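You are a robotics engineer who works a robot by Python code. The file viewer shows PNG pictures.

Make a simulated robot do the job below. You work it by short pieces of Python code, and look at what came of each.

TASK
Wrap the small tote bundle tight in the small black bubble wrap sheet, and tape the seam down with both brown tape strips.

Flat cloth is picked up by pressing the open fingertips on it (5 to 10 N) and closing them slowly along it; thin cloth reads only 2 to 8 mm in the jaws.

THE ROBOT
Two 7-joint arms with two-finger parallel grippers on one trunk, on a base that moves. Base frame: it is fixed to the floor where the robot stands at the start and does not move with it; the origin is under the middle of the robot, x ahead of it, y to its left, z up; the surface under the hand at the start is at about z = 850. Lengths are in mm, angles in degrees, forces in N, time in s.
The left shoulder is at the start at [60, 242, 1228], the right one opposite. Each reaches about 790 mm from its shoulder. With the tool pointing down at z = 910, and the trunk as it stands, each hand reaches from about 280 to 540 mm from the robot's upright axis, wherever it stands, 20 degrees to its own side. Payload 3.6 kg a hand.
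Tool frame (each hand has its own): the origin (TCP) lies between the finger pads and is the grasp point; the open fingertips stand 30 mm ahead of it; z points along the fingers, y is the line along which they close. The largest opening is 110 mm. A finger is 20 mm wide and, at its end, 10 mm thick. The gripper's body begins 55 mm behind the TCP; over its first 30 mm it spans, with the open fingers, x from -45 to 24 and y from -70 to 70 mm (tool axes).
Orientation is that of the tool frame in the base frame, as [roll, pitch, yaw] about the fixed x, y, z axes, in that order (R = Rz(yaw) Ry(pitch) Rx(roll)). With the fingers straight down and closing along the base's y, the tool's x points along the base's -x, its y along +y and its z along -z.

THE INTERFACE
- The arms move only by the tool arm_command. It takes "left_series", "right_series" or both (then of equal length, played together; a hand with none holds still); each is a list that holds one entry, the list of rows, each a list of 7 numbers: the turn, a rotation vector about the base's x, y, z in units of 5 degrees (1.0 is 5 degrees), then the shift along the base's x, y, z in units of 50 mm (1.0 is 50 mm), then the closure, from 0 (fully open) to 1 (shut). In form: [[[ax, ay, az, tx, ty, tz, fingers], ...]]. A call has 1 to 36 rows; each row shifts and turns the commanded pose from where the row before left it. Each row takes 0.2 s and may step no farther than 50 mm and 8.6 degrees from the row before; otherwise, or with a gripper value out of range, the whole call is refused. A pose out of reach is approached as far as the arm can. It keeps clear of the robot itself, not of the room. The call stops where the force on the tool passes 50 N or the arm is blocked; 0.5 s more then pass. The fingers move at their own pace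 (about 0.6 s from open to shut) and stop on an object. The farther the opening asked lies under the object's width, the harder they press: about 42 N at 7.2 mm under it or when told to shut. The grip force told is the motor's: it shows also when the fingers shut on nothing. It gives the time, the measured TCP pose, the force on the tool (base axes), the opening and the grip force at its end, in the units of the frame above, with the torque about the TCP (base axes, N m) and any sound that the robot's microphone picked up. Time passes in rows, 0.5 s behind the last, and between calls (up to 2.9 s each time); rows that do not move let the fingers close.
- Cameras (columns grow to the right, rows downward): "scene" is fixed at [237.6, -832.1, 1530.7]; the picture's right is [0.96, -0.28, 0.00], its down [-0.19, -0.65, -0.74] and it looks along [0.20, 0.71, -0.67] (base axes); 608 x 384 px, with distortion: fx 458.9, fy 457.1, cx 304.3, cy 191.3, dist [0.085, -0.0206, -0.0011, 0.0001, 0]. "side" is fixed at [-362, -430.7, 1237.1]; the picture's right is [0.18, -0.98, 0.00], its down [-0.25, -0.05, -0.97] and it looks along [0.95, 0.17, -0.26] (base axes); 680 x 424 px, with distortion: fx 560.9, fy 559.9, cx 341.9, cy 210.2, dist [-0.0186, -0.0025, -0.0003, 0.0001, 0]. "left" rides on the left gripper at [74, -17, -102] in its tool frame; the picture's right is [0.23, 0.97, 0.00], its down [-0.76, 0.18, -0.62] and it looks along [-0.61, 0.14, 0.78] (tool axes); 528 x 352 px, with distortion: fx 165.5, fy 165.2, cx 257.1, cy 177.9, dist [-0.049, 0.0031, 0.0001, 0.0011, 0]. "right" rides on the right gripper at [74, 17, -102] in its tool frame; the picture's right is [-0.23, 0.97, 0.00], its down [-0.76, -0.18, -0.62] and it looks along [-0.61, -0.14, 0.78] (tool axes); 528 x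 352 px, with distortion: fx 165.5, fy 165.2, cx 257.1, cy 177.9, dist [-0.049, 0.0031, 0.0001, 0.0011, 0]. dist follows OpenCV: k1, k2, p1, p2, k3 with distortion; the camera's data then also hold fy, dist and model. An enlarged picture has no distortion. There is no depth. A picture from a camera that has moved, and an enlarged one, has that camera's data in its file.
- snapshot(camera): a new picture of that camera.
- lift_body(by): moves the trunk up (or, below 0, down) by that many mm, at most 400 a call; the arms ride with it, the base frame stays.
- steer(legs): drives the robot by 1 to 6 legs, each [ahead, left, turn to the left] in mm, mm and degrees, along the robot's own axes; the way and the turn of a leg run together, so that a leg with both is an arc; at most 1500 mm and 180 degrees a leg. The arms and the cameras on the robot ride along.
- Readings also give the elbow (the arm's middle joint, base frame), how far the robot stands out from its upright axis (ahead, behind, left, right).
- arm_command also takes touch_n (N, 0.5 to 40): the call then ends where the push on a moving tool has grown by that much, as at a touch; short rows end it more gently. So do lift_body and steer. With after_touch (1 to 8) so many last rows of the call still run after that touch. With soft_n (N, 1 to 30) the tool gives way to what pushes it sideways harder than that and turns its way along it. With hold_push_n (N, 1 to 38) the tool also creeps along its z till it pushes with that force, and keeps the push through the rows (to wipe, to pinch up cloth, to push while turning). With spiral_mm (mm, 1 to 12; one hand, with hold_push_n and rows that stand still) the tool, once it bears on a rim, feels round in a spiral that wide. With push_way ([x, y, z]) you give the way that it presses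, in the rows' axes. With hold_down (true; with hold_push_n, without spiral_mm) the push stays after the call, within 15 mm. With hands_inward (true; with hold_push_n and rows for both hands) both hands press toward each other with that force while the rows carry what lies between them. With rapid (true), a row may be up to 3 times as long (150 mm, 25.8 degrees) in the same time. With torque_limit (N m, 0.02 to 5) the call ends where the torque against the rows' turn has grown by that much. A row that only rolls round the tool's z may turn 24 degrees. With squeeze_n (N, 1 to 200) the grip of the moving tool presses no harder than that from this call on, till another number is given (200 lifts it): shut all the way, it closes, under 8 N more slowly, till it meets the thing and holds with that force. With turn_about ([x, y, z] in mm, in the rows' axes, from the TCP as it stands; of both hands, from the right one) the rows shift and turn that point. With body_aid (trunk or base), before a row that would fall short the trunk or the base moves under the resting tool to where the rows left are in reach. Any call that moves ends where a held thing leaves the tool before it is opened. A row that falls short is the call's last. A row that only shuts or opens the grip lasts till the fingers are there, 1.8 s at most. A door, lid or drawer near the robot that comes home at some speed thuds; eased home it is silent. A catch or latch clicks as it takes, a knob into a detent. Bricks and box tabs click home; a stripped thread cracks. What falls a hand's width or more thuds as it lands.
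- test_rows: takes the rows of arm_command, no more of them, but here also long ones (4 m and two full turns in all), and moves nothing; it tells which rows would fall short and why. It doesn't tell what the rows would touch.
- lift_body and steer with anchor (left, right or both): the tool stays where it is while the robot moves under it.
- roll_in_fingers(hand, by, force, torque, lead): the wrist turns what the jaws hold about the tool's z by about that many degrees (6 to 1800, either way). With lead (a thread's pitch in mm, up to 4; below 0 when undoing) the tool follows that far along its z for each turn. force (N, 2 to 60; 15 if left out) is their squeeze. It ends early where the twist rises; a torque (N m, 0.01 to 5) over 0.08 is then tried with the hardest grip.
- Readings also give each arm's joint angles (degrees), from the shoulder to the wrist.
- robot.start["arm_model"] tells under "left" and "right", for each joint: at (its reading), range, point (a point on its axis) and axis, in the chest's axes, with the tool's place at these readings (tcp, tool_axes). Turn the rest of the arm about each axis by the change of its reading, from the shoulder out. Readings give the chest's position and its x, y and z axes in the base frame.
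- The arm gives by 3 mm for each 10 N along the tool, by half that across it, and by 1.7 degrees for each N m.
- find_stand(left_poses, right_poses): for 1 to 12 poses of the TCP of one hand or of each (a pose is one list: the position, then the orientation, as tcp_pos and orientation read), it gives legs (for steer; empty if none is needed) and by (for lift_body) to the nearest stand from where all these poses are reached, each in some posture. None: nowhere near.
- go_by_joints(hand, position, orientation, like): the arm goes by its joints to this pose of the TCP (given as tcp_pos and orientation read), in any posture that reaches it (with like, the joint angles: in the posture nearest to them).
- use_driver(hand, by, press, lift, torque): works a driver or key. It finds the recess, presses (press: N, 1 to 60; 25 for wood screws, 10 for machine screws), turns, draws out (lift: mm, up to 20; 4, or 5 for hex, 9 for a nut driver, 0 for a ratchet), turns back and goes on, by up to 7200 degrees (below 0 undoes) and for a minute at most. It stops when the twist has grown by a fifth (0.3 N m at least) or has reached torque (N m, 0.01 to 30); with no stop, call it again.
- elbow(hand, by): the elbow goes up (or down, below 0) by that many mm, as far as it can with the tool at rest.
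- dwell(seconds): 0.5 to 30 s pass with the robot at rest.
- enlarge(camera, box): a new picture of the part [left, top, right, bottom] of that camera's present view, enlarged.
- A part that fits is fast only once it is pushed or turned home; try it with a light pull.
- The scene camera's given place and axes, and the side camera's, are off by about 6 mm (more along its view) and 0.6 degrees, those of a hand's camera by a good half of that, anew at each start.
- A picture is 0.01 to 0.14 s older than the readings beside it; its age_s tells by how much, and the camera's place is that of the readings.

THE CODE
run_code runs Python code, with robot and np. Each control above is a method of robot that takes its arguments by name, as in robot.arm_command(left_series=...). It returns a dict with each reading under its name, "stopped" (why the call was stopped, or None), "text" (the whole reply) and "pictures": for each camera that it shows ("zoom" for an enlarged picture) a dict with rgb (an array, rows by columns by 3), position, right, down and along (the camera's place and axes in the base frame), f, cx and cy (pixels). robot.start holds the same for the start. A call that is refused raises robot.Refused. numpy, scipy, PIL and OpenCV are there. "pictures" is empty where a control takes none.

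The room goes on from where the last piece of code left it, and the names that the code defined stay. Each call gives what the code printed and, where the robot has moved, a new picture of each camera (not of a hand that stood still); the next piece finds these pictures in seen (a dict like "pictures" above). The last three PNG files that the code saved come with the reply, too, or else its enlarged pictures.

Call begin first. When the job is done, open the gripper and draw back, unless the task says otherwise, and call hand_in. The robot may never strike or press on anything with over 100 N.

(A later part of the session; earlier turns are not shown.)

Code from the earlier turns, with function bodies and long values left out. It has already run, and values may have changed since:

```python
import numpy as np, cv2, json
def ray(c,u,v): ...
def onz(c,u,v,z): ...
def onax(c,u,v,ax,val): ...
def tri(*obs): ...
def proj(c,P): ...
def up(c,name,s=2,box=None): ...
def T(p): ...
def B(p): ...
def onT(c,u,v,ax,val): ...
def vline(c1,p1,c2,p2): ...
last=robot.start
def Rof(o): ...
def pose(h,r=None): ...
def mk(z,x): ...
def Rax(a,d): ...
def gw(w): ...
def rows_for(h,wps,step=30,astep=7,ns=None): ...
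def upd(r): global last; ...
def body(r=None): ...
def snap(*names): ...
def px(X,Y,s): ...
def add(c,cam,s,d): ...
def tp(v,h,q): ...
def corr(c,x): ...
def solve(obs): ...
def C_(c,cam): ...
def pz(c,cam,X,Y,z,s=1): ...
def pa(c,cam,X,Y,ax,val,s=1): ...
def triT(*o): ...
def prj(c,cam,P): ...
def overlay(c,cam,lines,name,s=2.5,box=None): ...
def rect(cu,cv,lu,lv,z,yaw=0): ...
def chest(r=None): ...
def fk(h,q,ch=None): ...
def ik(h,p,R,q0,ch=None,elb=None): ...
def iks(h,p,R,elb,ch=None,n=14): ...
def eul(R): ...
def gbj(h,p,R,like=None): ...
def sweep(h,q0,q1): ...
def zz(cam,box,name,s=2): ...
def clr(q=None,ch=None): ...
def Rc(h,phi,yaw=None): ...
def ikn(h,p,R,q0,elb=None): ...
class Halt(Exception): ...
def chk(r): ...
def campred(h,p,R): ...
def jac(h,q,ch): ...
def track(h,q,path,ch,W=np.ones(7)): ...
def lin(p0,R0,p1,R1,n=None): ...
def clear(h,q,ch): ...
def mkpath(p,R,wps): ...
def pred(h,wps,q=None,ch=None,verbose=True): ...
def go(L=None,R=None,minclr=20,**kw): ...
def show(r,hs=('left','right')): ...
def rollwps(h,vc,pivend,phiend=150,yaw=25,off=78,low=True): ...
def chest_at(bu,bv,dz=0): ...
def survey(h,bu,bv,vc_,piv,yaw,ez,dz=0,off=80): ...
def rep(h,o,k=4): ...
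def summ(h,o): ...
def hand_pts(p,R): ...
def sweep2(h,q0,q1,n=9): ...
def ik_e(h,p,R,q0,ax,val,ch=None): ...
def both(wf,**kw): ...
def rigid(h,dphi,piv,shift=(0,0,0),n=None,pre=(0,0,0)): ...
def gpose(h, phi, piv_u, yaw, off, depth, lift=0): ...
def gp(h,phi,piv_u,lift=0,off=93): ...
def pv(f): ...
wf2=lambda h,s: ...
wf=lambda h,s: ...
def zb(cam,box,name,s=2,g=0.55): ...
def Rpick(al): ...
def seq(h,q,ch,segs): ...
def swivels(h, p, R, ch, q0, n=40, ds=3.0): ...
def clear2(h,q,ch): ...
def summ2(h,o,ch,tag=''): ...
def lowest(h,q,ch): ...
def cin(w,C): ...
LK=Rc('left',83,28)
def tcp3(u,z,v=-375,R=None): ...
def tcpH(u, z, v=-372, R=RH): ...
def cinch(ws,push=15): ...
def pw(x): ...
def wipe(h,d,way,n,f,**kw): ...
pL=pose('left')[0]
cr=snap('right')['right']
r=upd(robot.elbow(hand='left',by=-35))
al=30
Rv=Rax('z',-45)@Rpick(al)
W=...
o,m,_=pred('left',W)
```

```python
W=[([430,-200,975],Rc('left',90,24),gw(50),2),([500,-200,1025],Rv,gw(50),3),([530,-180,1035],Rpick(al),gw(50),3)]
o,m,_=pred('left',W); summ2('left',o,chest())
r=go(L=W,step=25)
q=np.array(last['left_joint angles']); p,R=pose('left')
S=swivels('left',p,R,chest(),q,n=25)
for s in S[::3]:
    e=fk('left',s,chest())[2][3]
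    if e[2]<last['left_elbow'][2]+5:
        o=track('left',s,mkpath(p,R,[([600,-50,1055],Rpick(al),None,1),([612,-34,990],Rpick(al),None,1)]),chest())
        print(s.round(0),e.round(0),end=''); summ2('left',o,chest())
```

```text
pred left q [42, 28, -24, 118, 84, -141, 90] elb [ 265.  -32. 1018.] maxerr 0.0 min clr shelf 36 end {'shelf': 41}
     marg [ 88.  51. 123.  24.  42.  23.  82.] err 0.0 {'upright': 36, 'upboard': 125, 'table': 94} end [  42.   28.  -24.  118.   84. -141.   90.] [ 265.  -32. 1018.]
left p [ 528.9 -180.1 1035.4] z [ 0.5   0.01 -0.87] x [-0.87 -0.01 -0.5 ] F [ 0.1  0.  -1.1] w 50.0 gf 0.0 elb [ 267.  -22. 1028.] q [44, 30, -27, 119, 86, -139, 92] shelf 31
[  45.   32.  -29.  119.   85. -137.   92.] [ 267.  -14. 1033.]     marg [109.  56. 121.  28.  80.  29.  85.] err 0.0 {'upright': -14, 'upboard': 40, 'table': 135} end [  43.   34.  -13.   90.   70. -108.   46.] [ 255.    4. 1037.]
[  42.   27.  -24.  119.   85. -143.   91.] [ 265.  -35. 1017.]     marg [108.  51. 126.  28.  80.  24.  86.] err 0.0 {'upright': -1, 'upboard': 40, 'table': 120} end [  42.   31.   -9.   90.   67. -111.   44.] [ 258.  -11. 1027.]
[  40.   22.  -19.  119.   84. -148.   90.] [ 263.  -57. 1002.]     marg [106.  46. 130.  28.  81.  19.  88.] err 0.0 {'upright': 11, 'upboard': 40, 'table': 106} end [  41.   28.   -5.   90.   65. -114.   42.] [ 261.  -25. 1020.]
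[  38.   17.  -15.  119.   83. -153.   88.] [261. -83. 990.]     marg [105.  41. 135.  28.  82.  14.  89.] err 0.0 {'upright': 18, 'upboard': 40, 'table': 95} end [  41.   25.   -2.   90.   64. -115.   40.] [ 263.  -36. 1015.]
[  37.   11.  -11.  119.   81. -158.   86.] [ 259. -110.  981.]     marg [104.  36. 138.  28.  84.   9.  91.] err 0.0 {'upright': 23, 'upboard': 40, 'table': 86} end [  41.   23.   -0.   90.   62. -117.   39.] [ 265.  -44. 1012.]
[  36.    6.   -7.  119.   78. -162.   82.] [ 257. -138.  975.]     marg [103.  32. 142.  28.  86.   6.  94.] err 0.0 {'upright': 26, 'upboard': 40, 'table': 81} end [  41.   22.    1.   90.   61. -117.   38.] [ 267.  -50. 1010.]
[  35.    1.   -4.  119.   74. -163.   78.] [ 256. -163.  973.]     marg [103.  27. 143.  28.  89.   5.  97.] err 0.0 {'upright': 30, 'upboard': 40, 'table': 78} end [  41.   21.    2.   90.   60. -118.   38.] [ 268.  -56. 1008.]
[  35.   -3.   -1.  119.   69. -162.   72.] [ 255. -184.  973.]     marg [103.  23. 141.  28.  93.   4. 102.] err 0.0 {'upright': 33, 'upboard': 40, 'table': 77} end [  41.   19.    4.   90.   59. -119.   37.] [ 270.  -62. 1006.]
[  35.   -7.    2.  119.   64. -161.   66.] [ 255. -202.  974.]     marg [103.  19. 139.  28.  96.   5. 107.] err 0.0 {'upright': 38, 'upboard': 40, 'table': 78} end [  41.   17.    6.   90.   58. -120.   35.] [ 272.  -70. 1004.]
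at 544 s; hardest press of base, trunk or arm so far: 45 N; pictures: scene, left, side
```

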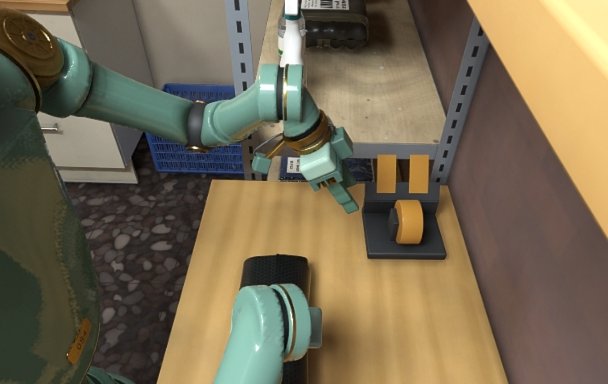

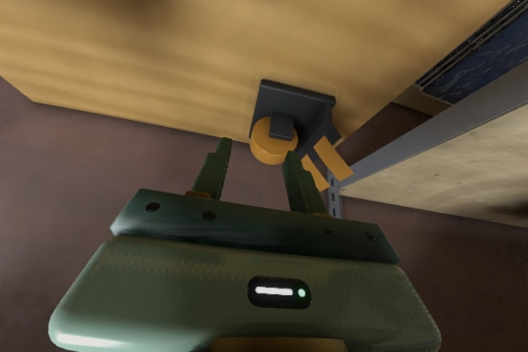

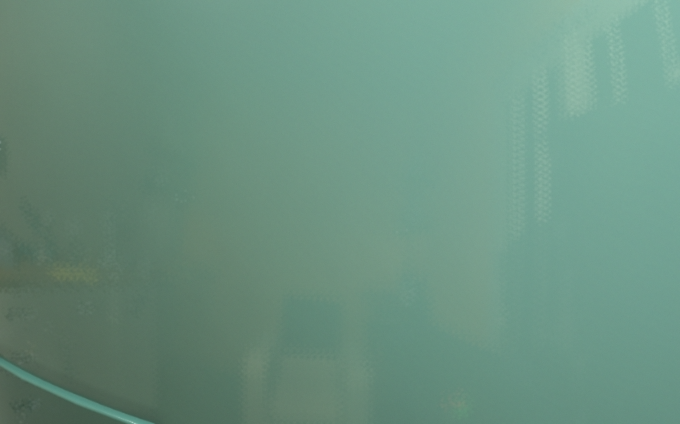

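```python
def lclr():
    c=clear2('left',np.array(last['left_joint angles']),chest()); return {k:round(v) for k,v in c.items() if v<100}
def elow(margin=3,maxq6=158):
    q=np.array(last['left_joint angles']); S=[s for s in swivels('left',*pose('left'),chest(),q,n=25) if abs(s[5])<maxq6 and s[1]>-10]
    zmin=min(fk('left',s,chest())[2][3][2] for s in S); z=fk('left',q,chest())[2][3][2]
    by=zmin+margin-z
    if by<-3:
        r=chk(upd(robot.elbow(hand='left',by=float(by)))); show(r,('left',))
    print('  by',round(by,1),lclr())
def lgo(W,mc=25,**kw):
    o,m,_=pred('left',W,verbose=False)
    c=min(min(clear2('left',x[0],chest()).values()) for x in o)
    if c<mc: summ2('left',o,chest()); raise Halt('clear2 %.0f'%c)
    r=go(L=W,minclr=5,**kw); print('  pred min',round(c),'now',lclr()); return r
elow()
r=lgo([([565,-110,1040],Rpick(al),gw(50),3)],step=20)
elow()
r=lgo([([585,-45,1040],Rpick(al),gw(50),3)],step=20)
elow(); show(r,('right',))
cl=snap('left')['left']; up(cl,'l.png',2)
zl=zz('left',[170,60,370,200],'zl.png',2.5)
```

```text
left p [ 528.9 -180.6 1035.7] z [ 0.5  -0.   -0.87] x [-0.87 -0.   -0.5 ] F [0.2 0.4 0.4] w 50.0 gf 0.1 elb [262. -89. 990.] q [38, 16, -14, 119, 84, -155, 88] shelf 88
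  by -41.4 {'upright': 88, 'lowboard': 93}
left p [ 564.8 -109.4 1039.9] z [ 0.5   0.01 -0.87] x [-0.87 -0.   -0.5 ] F [0.4 0.3 1. ] w 50.0 gf 0.1 elb [ 265.  -37. 1016.] q [41, 26, -10, 109, 80, -138, 70] shelf 37
  pred min 57 now {'upright': 37, 'lowboard': 61}
left p [ 565.2 -108.9 1039.6] z [ 0.5   0.   -0.87] x [-0.87  0.   -0.5 ] F [0.  0.  0.3] w 50.0 gf 0.1 elb [274. -94. 991.] q [40, 14, 0, 109, 74, -147, 64] shelf 80
  by -22.1 {'upright': 80, 'lowboard': 94}
left p [ 584.9  -45.8 1040.9] z [ 0.5   0.   -0.87] x [-0.87  0.   -0.5 ] F [-0.6  0.1 -1.1] w 50.0 gf 0.0 elb [ 273.  -55. 1010.] q [43, 20, 4, 100, 72, -137, 52] shelf 30
  pred min 35 now {'upright': 35, 'upboard': 44, 'lowboard': 69, 'bottle': 83}
left p [ 584.9  -46.3 1040.8] z [ 0.5   0.   -0.87] x [-0.87 -0.   -0.5 ] F [ 0.2  0.5 -0.5] w 50.0 gf 0.1 elb [ 273.  -55. 1010.] q [43, 20, 4, 100, 73, -137, 52] shelf 29
  by -3.4 {'upright': 35, 'upboard': 43, 'lowboard': 69, 'bottle': 82}
right p [ 438.3 -378.7  935.1] z [ 0.    0.47 -0.88] x [ 0.01 -0.88 -0.47] F [ 2.5 -0.3 14.3] w 0.0 gf 30.7 elb [ 331. -734. 1058.] q [60, 21, -70, 103, 92, -89, 8] table 156
at 549 s; hardest press of base, trunk or arm so far: 45 N; pictures: scene, left, side, l.png, zl.png
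```

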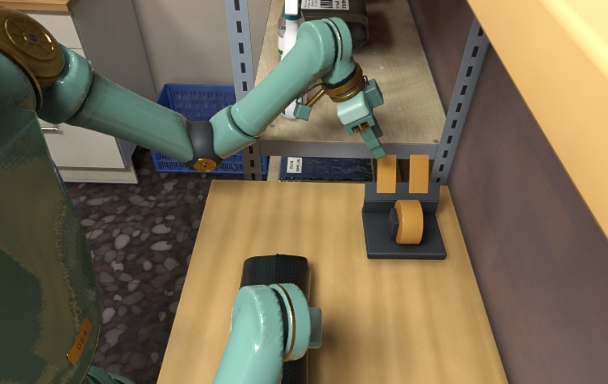

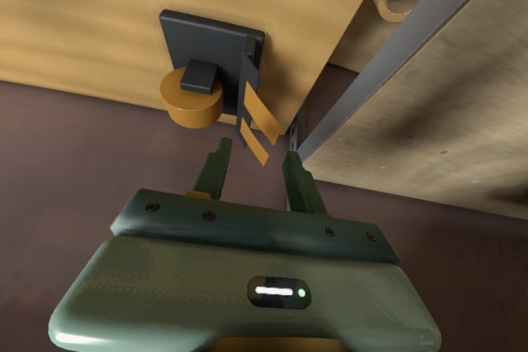

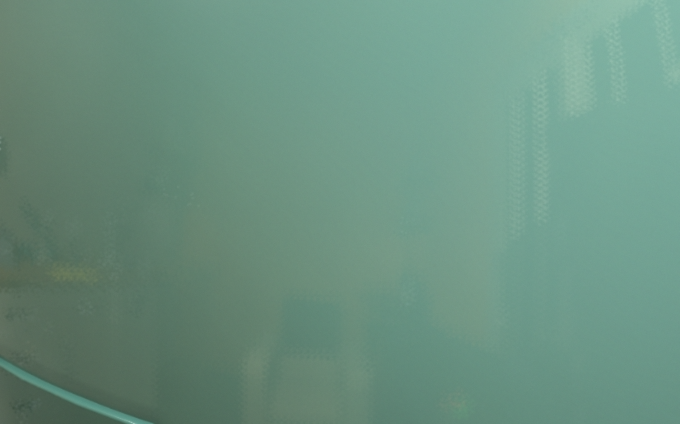

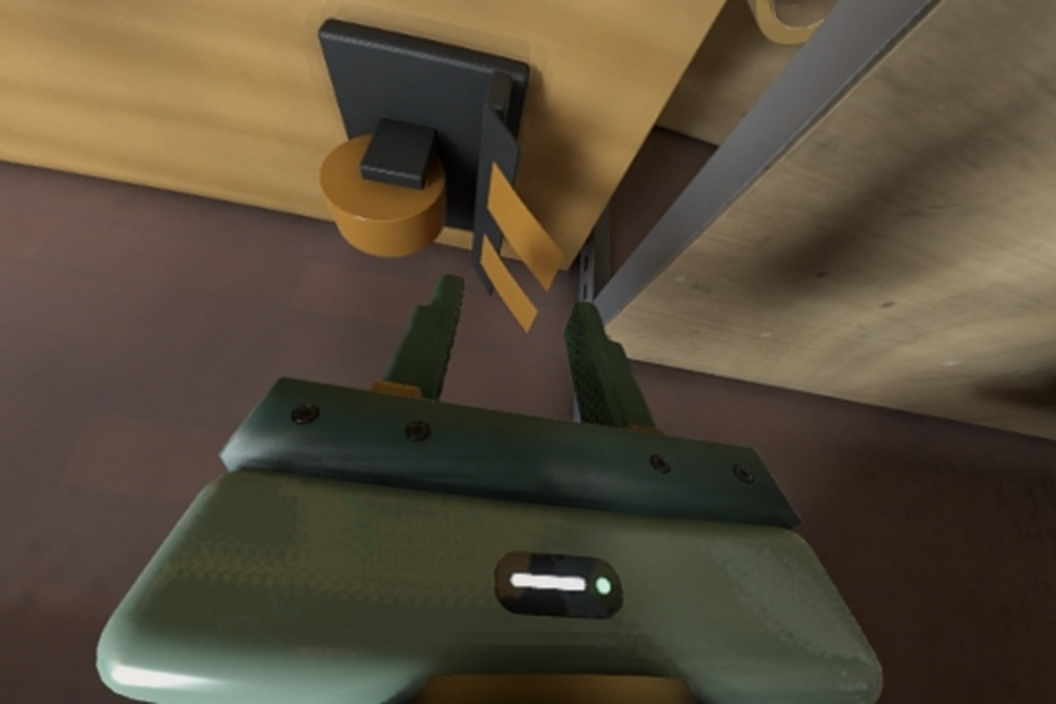

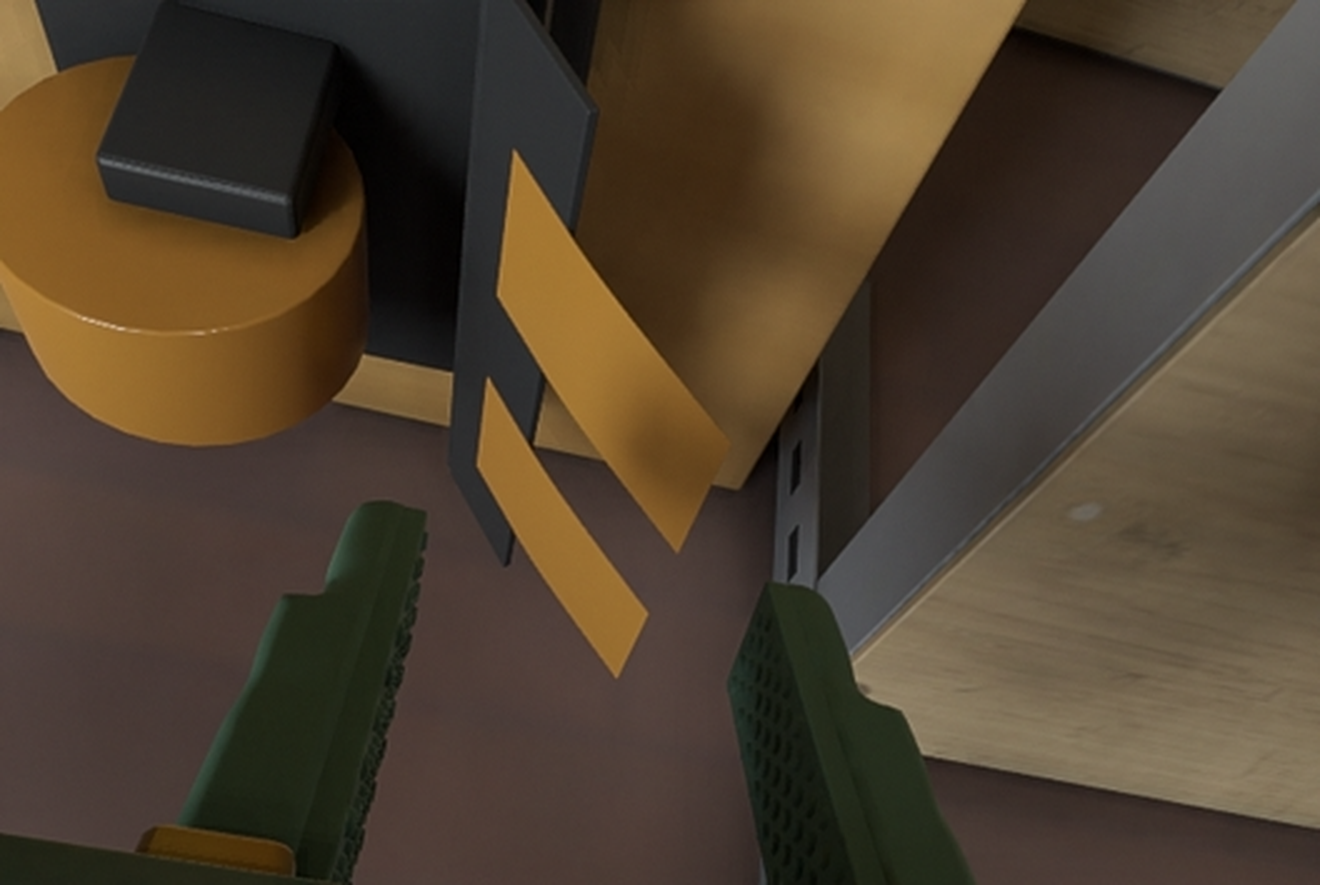

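```python
zs=zz('scene',[350,140,450,205],'zs.png',2)
print(zs['rgb'].shape)
for nm,p,u in [('top near',(730,442),602),('top far',(679,553),638),('bot near',(514,150),602),('bot far',(498,293),638),('plate edge',(575,232),602),('2 top near',(649,614),664),('2 top far',(617,679),700),('2 bot near',(487,378),664)]:
    print(nm,pa(zl,'left',*p,0,u,2.5).round(1))
```

```text
(384, 608, 3)
top near [602.  -25.1 973.5]
top far [638.  -23.5 973.8]
bot near [602.  -70.7 918.3]
bot far [638.  -69.4 917.2]
plate edge [602.  -57.1 934.6]
2 top near [664.  -22.9 974.4]
2 top far [700.  -21.9 974.7]
2 bot near [664.  -68.8 918.4]
at 549 s; hardest press of base, trunk or arm so far: 45 N; pictures: zs.png
```

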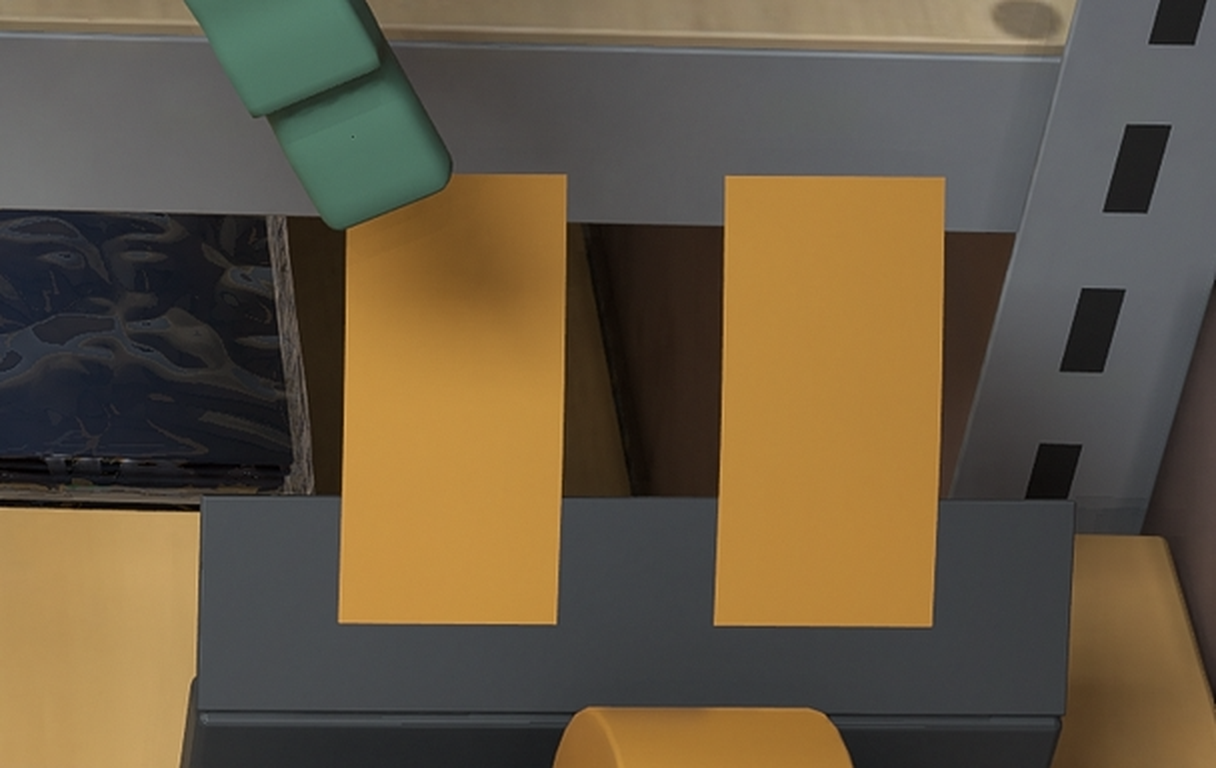

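```python
al=20; RP=Rpick(al)
r=lgo([([608,-42,1035],RP,gw(58),4)],step=15)
elow(margin=1)
r=lgo([([613,-42,993],RP,gw(58),4),(None,None,None,1)],step=12)
zl=zz('left',[170,80,370,215],'zl.png',2.5)
zs=zz('scene',[340,125,450,205],'zs.png',2)
```

```text
left p [ 607.9  -42.1 1033.9] z [ 0.35 -0.   -0.94] x [-0.94  0.   -0.35] F [ 0.2 -0.4 -0.1] w 58.1 gf 0.0 elb [ 309.  -64. 1045.] q [52, 19, 1, 86, 76, -145, 55] shelf 25
  pred min 36 now {'upright': 41, 'upboard': 36, 'lowboard': 82, 'bottle': 84}
left p [ 607.9  -41.8 1033.9] z [ 0.35 -0.   -0.94] x [-0.94 -0.   -0.35] F [ 0.4 -0.4  0. ] w 58.1 gf 0.0 elb [ 309.  -64. 1045.] q [52, 19, 1, 86, 76, -145, 55] shelf 24
  by -3.7 {'upright': 40, 'upboard': 35, 'lowboard': 82, 'bottle': 83}
left p [612.  -41.1 992.4] z [ 0.34 -0.   -0.94] x [-0.94  0.   -0.34] F [-0.3 -0.6  0. ] w 58.1 gf 0.1 elb [ 297.  -58. 1032.] q [48, 20, -1, 83, 69, -133, 47] shelf 23
  pred min 38 now {'upright': 36, 'upboard': 60, 'lowboard': 74, 'bottle': 81}
at 552 s; hardest press of base, trunk or arm so far: 45 N; pictures: scene, left, side, zl.png, zs.png
```

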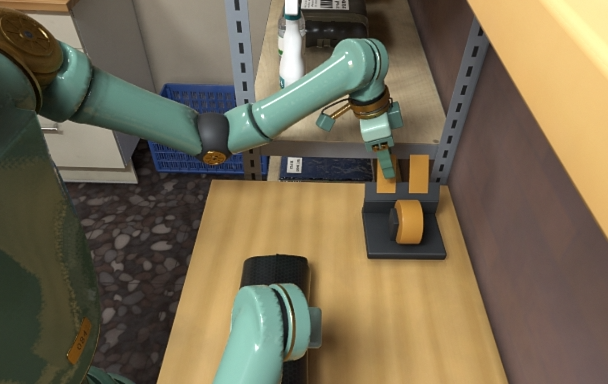

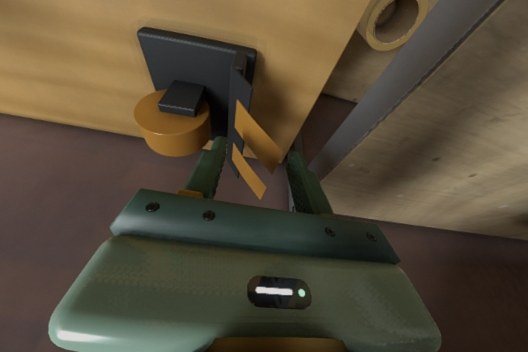

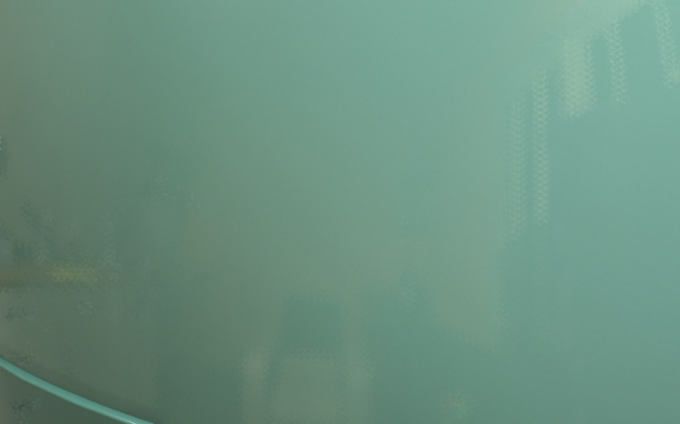

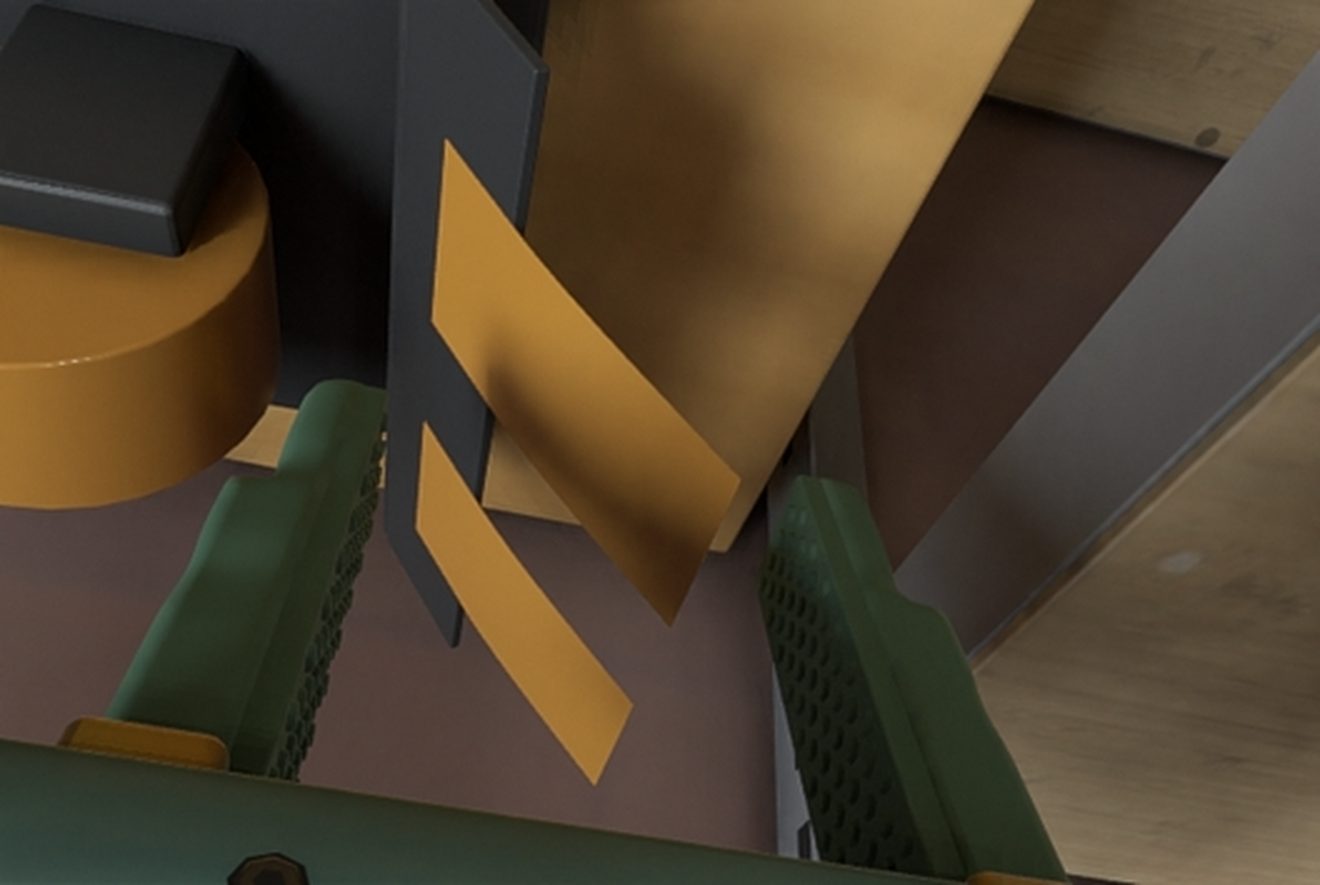

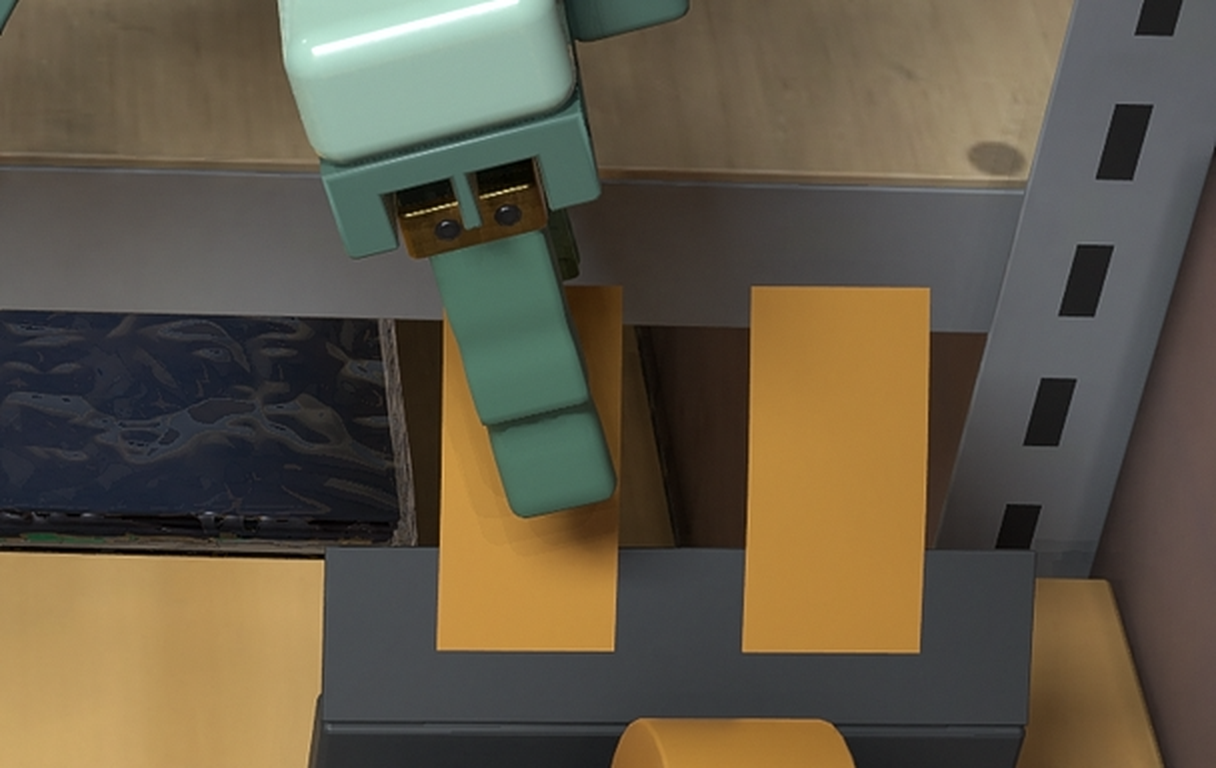

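```python
r=go(L=[([611,-42,992],RP,gw(30),5)],minclr=5)
zl=zz('left',[170,80,370,215],'zl0.png',2.5)
r=go(L=[(None,None,gw(6),5),(None,None,1.0,2),(None,None,None,4)],minclr=5,squeeze_n=20)
zl=zz('left',[170,80,370,215],'zl.png',2.5)
zs=zz('scene',[340,125,450,205],'zs.png',2)
```

```text
left p [612.1 -42.4 991.5] z [ 0.35  0.01 -0.94] x [-0.94  0.   -0.35] F [ 1.1 -0.7 -0.2] w 30.0 gf 0.2 elb [ 294.  -58. 1030.] q [48, 20, -2, 84, 68, -132, 47] shelf 27
left p [612.2 -42.4 991.3] z [ 0.35  0.01 -0.94] x [-0.94  0.   -0.35] F [-0.3  0.1  0. ] w 1.4 gf 24.8 elb [ 294.  -58. 1030.] q [48, 20, -2, 84, 68, -132, 47] shelf 27
at 556 s; hardest press of base, trunk or arm so far: 45 N; pictures: scene, left, side, zl0.png, zl.png, zs.png
```

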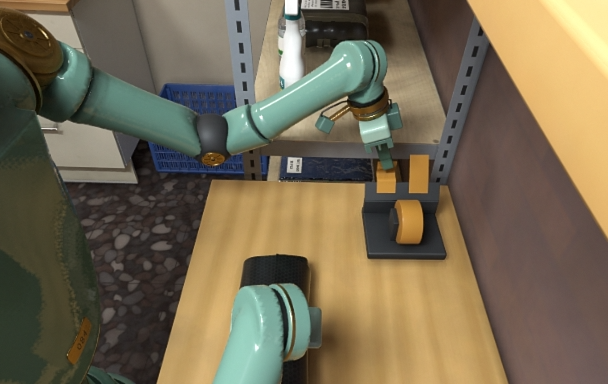

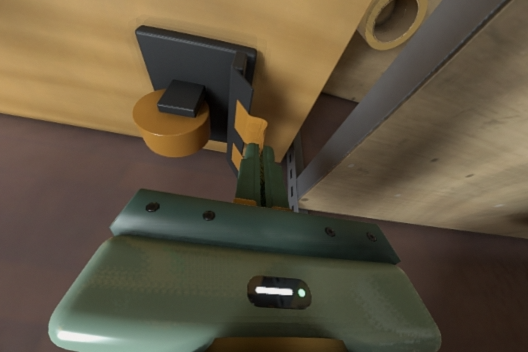

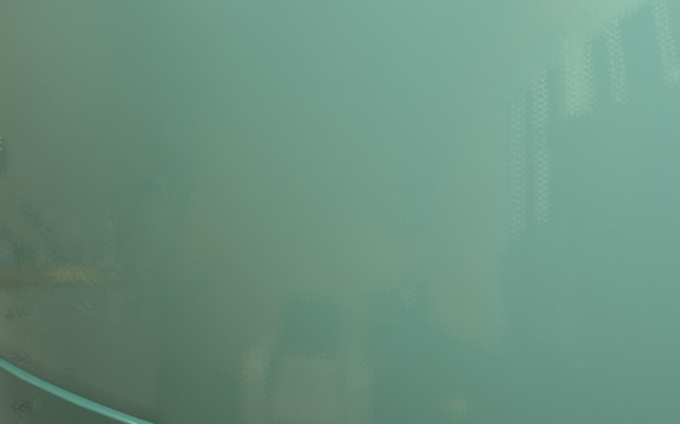

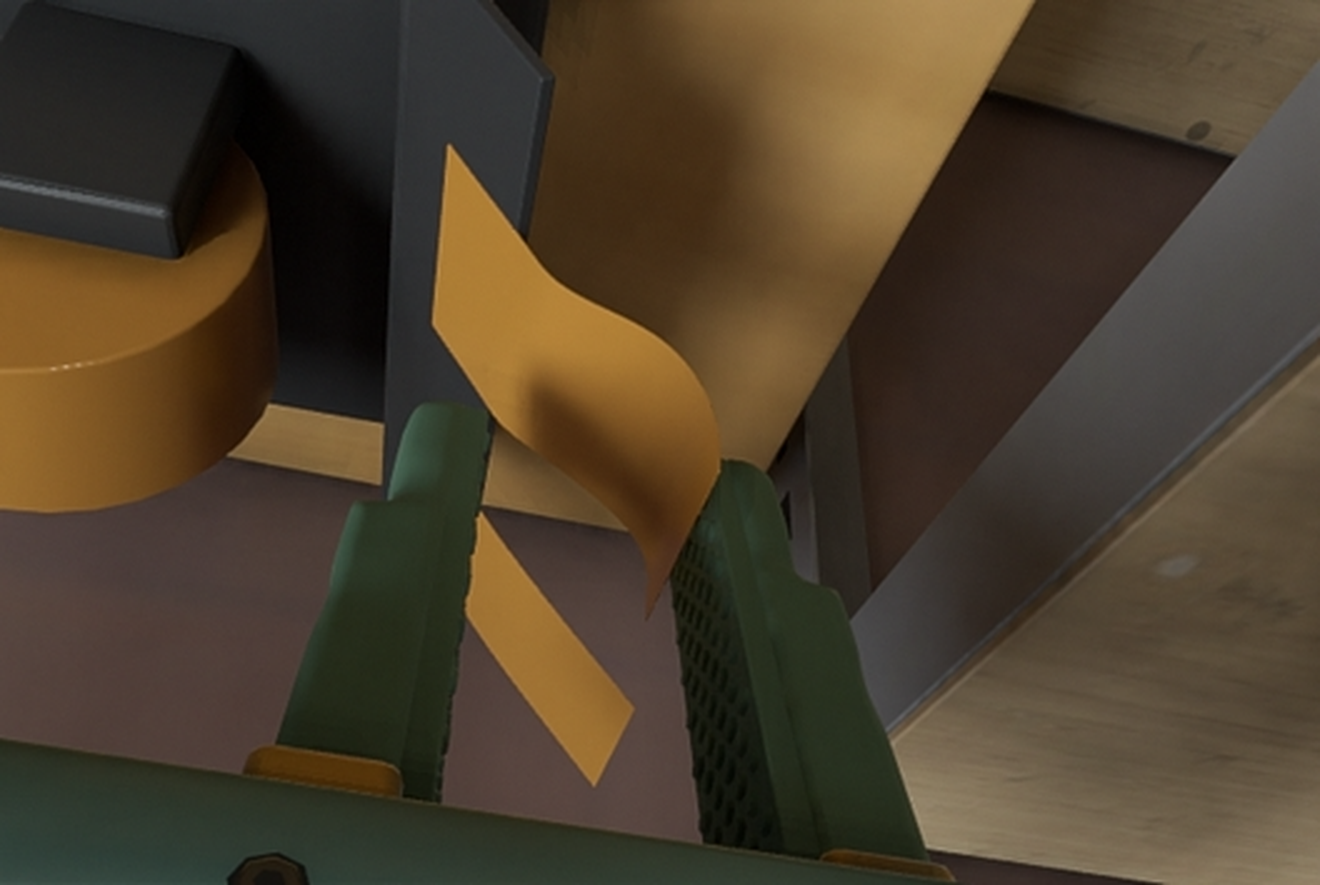

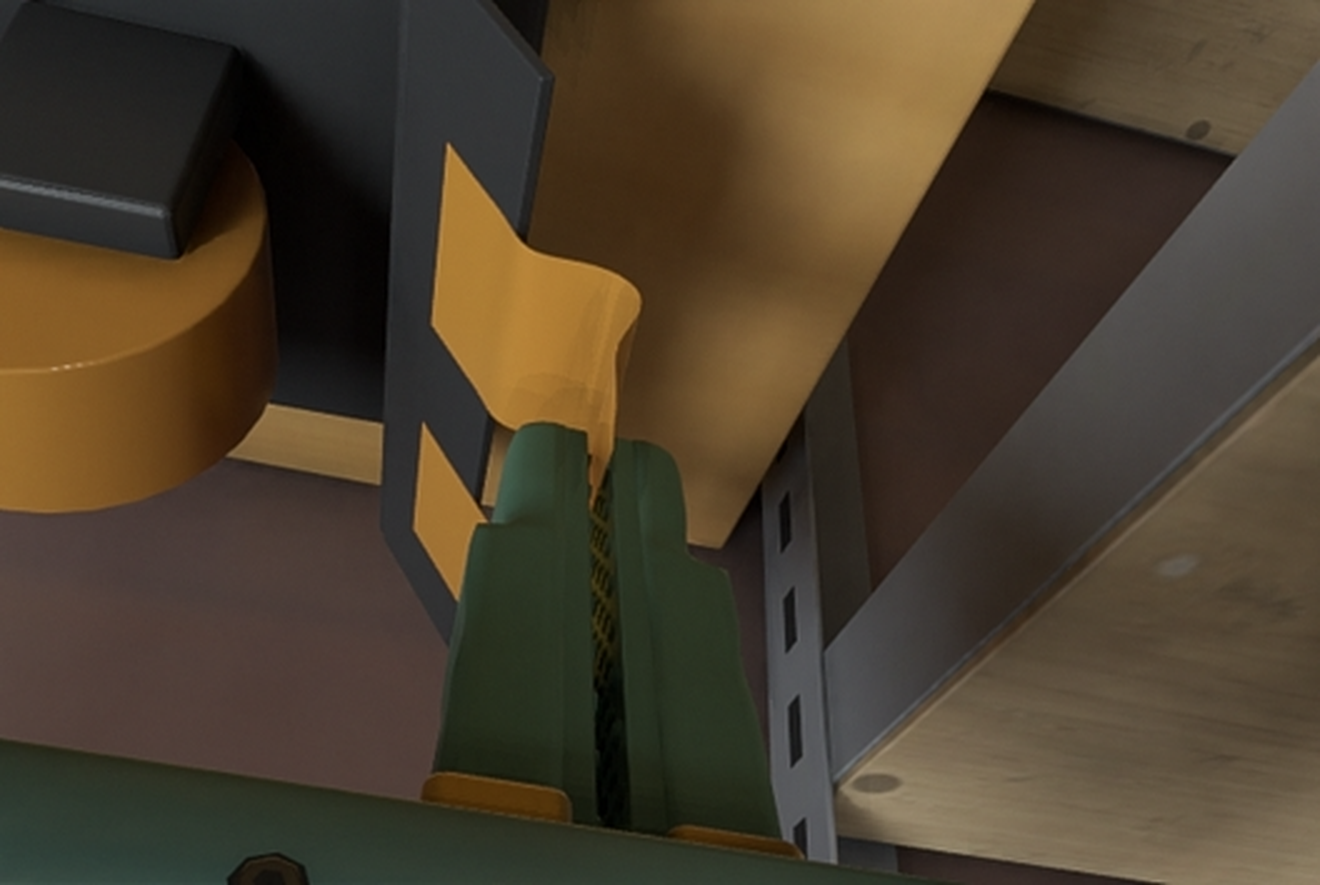

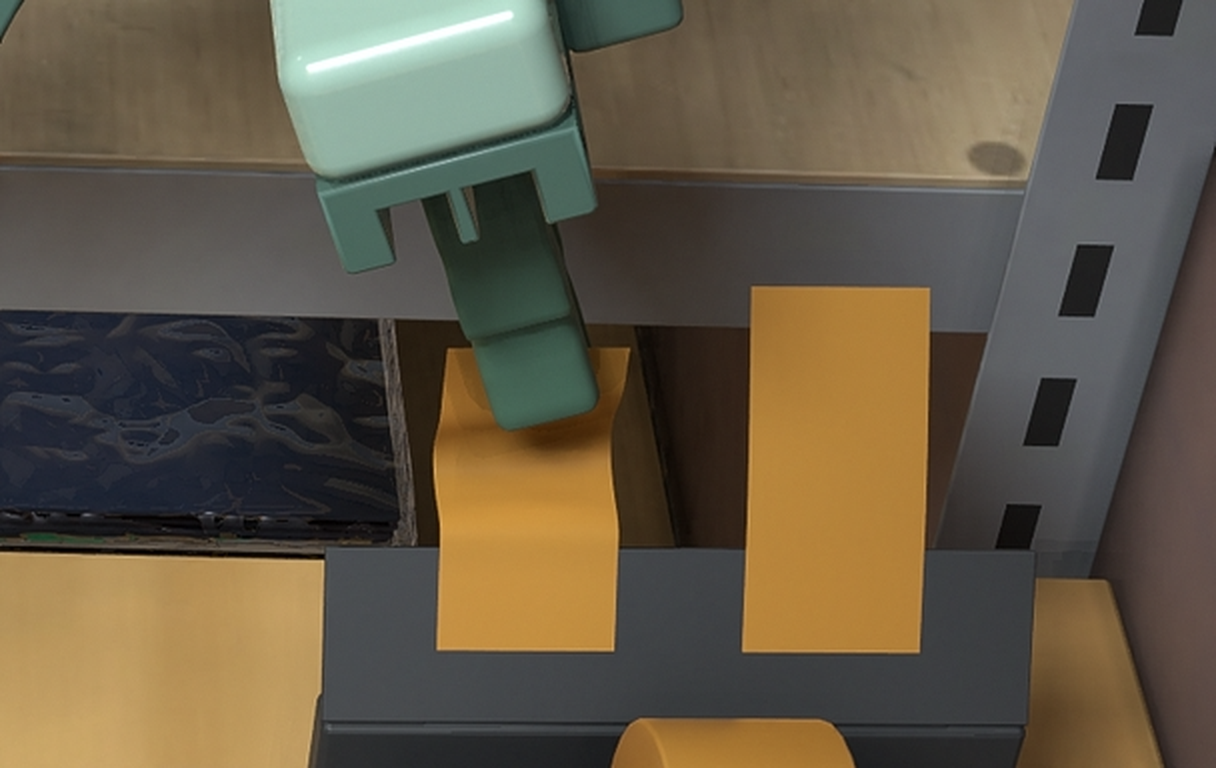

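```python
p0=pose('left')[0]
r=lgo([(p0+[0,-8,8],RP,None,3),(p0+[0,-26,12],RP,None,4),(p0+[0,-34,24],RP,None,4)],step=5,touch_n=8)
zl=zz('left',[170,80,370,215],'zl.png',2.5)
zs=zz('scene',[340,125,450,205],'zs.png',2)
```

```text
left p [ 611.8  -75.9 1016. ] z [ 0.34  0.   -0.94] x [-0.94 -0.   -0.34] F [ 0.7 -0.1 -2.2] w 1.4 gf 25.2 elb [ 303.  -82. 1032.] q [50, 16, -2, 86, 72, -142, 57] shelf 59
  pred min 43 now {'upright': 62, 'upboard': 74, 'lowboard': 90}
at 559 s; hardest press of base, trunk or arm so far: 45 N; pictures: scene, left, side, zl.png, zs.png
```

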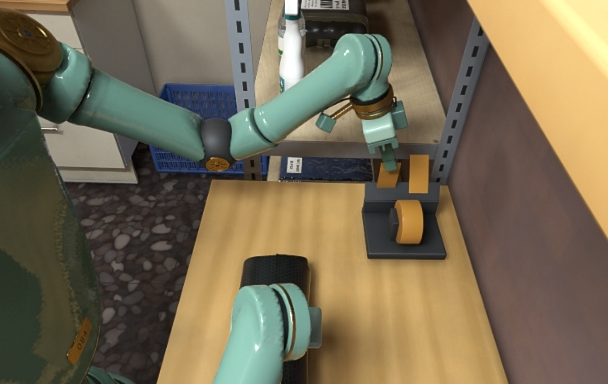

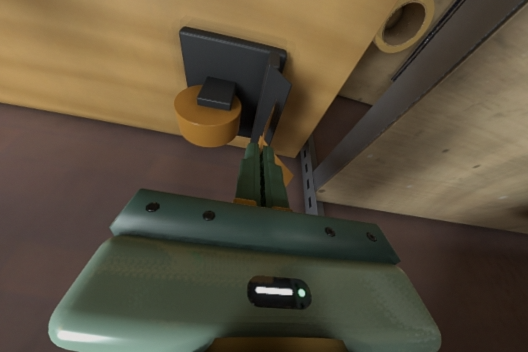

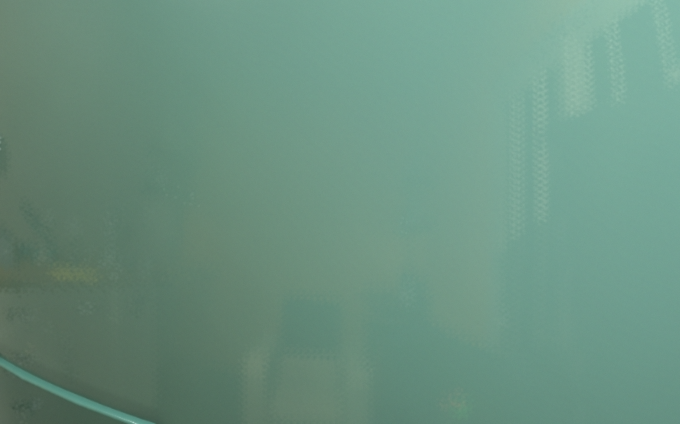

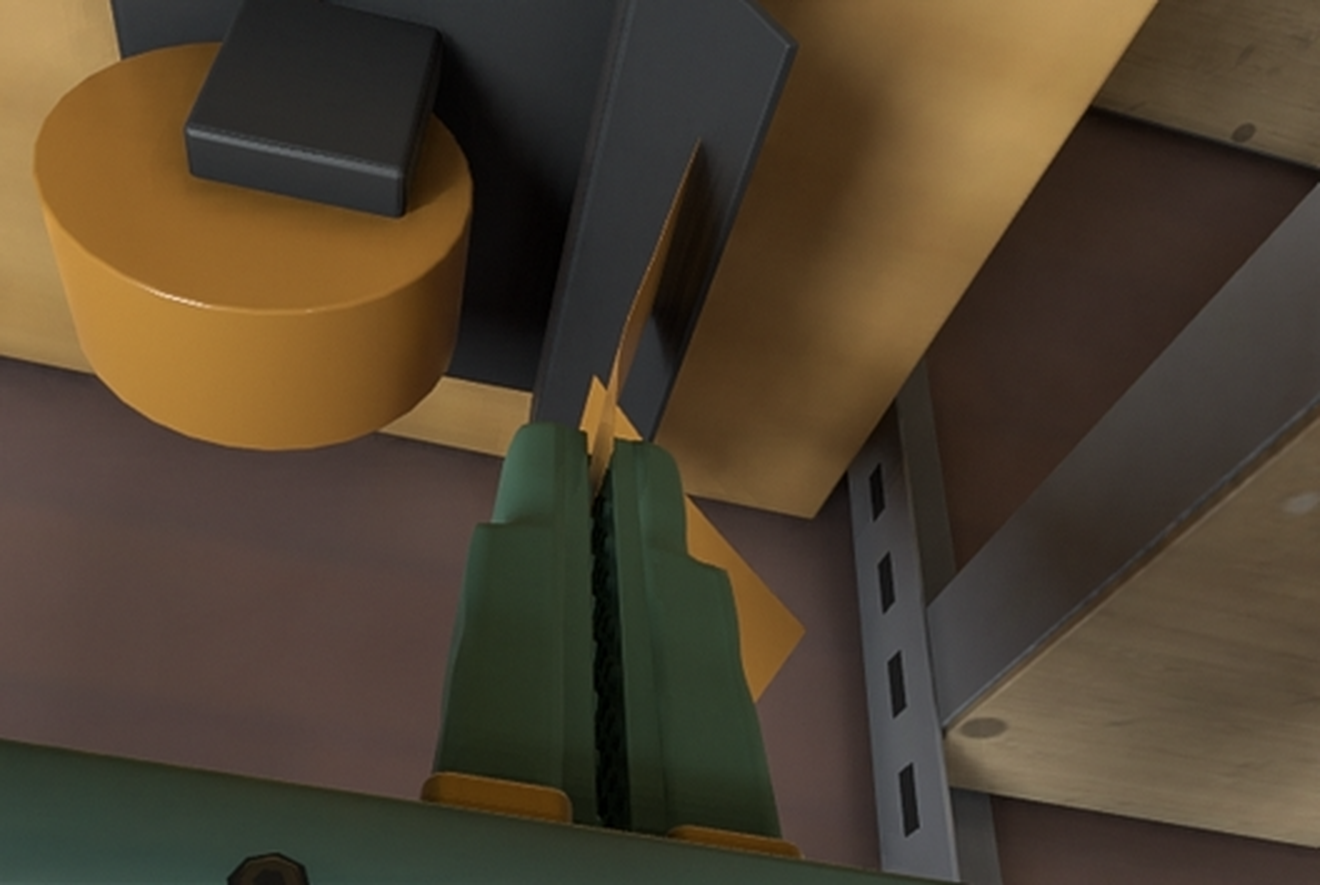

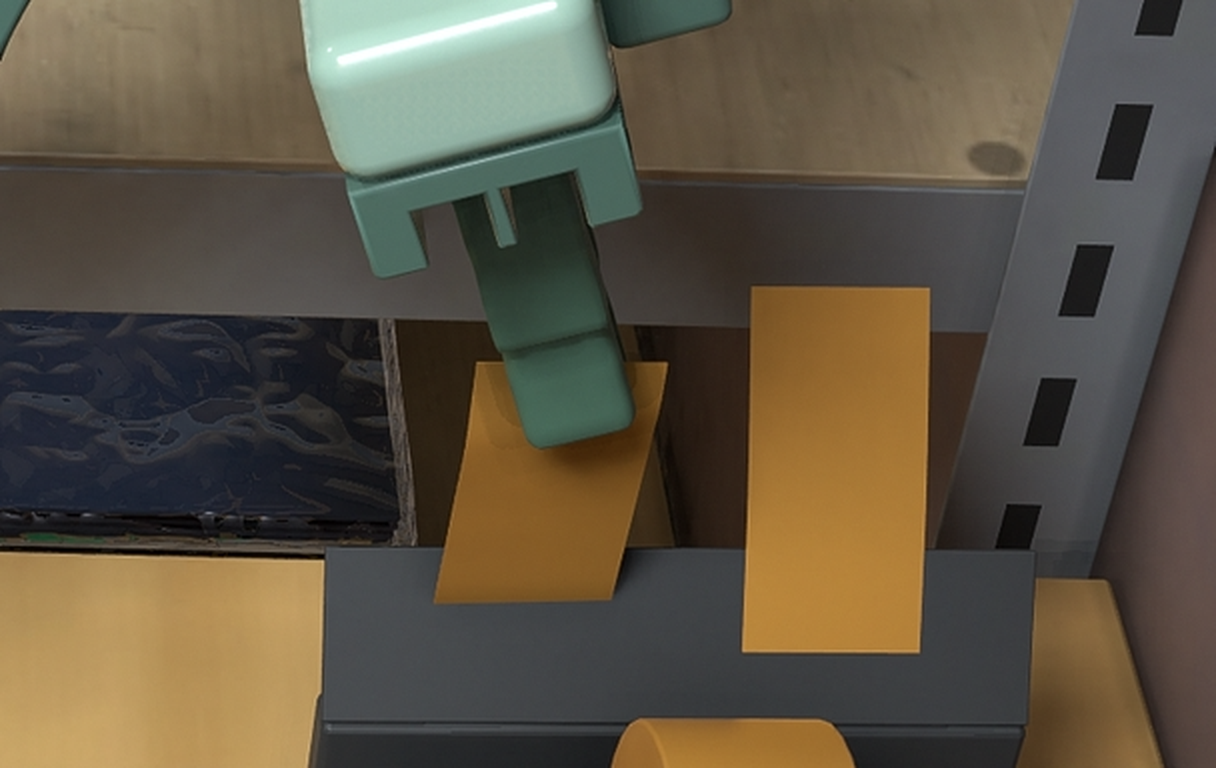

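```python
Rv=Rax('z',-45)@Rpick(al)
r=lgo([([610,-95,1055],RP,None,3)],step=15)
W=[([540,-200,1045],Rv,None,4),([430,-285,1025],Rc('left',100,al),None,4)]
o,m,_=pred('left',W); summ2('left',o,chest())
r=lgo(W,step=20,astep=6)
show(r,('right',))
for ph in (100,110,120):
    o,m,_=pred('left',[([415,-294,990],Rc('left',ph,al),None,1),([445,-294,940],Rc('left',ph,al),None,1)],verbose=False); summ2('left',o,chest(),str(ph))
zl=zb('left',[170,80,370,215],'zl.png',2.5,g=0.7)
zr=zb('right',[190,110,390,240],'zr.png',2.5,g=0.7)
zs=zb('scene',[200,200,380,330],'zs.png',2,g=0.7)
```

```text
left p [ 609.2  -94.2 1055.5] z [ 0.34 -0.01 -0.94] x [-0.94  0.01 -0.34] F [-0.1  0.3  0. ] w 1.4 gf 25.3 elb [ 323.  -91. 1048.] q [54, 15, -3, 88, 83, -156, 69] shelf 72
  pred min 71 now {'upright': 72, 'upboard': 78}
 pred left q [49, 24, -32, 111, 147, -162, 47] elb [ 294.  -54. 1033.] maxerr 0.0 min clr shelf 42 end {'shelf': 44}
     marg [114.  37. 115.  33.  17.   0. 103.] err 0.0 {'upright': 42, 'upboard': 86, 'table': 128} end [  49.   24.  -32.  111.  147. -162.   47.] [ 294.  -54. 1033.]
left p [ 429.5 -287.  1024.8] z [-0.16 -0.34 -0.93] x [-0.07  0.94 -0.34] F [0.1 0.  1.1] w 1.4 gf 25.5 elb [ 300.  -22. 1064.] q [55, 31, -42, 112, 134, -138, 30] shelf 13
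  pred min 42 now {'upright': 13, 'lowboard': 76, 'bottle': 84}
right p [ 438.6 -378.6  935. ] z [ 0.    0.47 -0.88] x [ 0.01 -0.88 -0.47] F [ 1.9 -0.7 16.8] w 0.0 gf 30.5 elb [ 328. -734. 1060.] q [60, 21, -70, 103, 92, -89, 8] table 155
    100 marg [108.  46. 107.  31.  36.  24. 144.] err 0.0 {'upright': 30, 'upboard': 170, 'table': 104} end [  42.   23.  -35.  103.  118. -140.   17.] [ 267.  -62. 1004.]
    110 marg [113.  47. 102.  38.  27.  24. 143.] err 0.0 {'upright': 22, 'upboard': 156, 'table': 124} end [  47.   24.  -41.   95.  129. -140.   20.] [ 287.  -59. 1024.]
    120 marg [114.  47.  98.  37.  17.  23. 142.] err 0.0 {'upright': 14, 'upboard': 144, 'table': 142} end [  52.   24.  -46.   86.  139. -141.   22.] [ 304.  -61. 1042.]
at 568 s; hardest press of base, trunk or arm so far: 45 N; pictures: scene, left, side, zl.png, zr.png, zs.png
```

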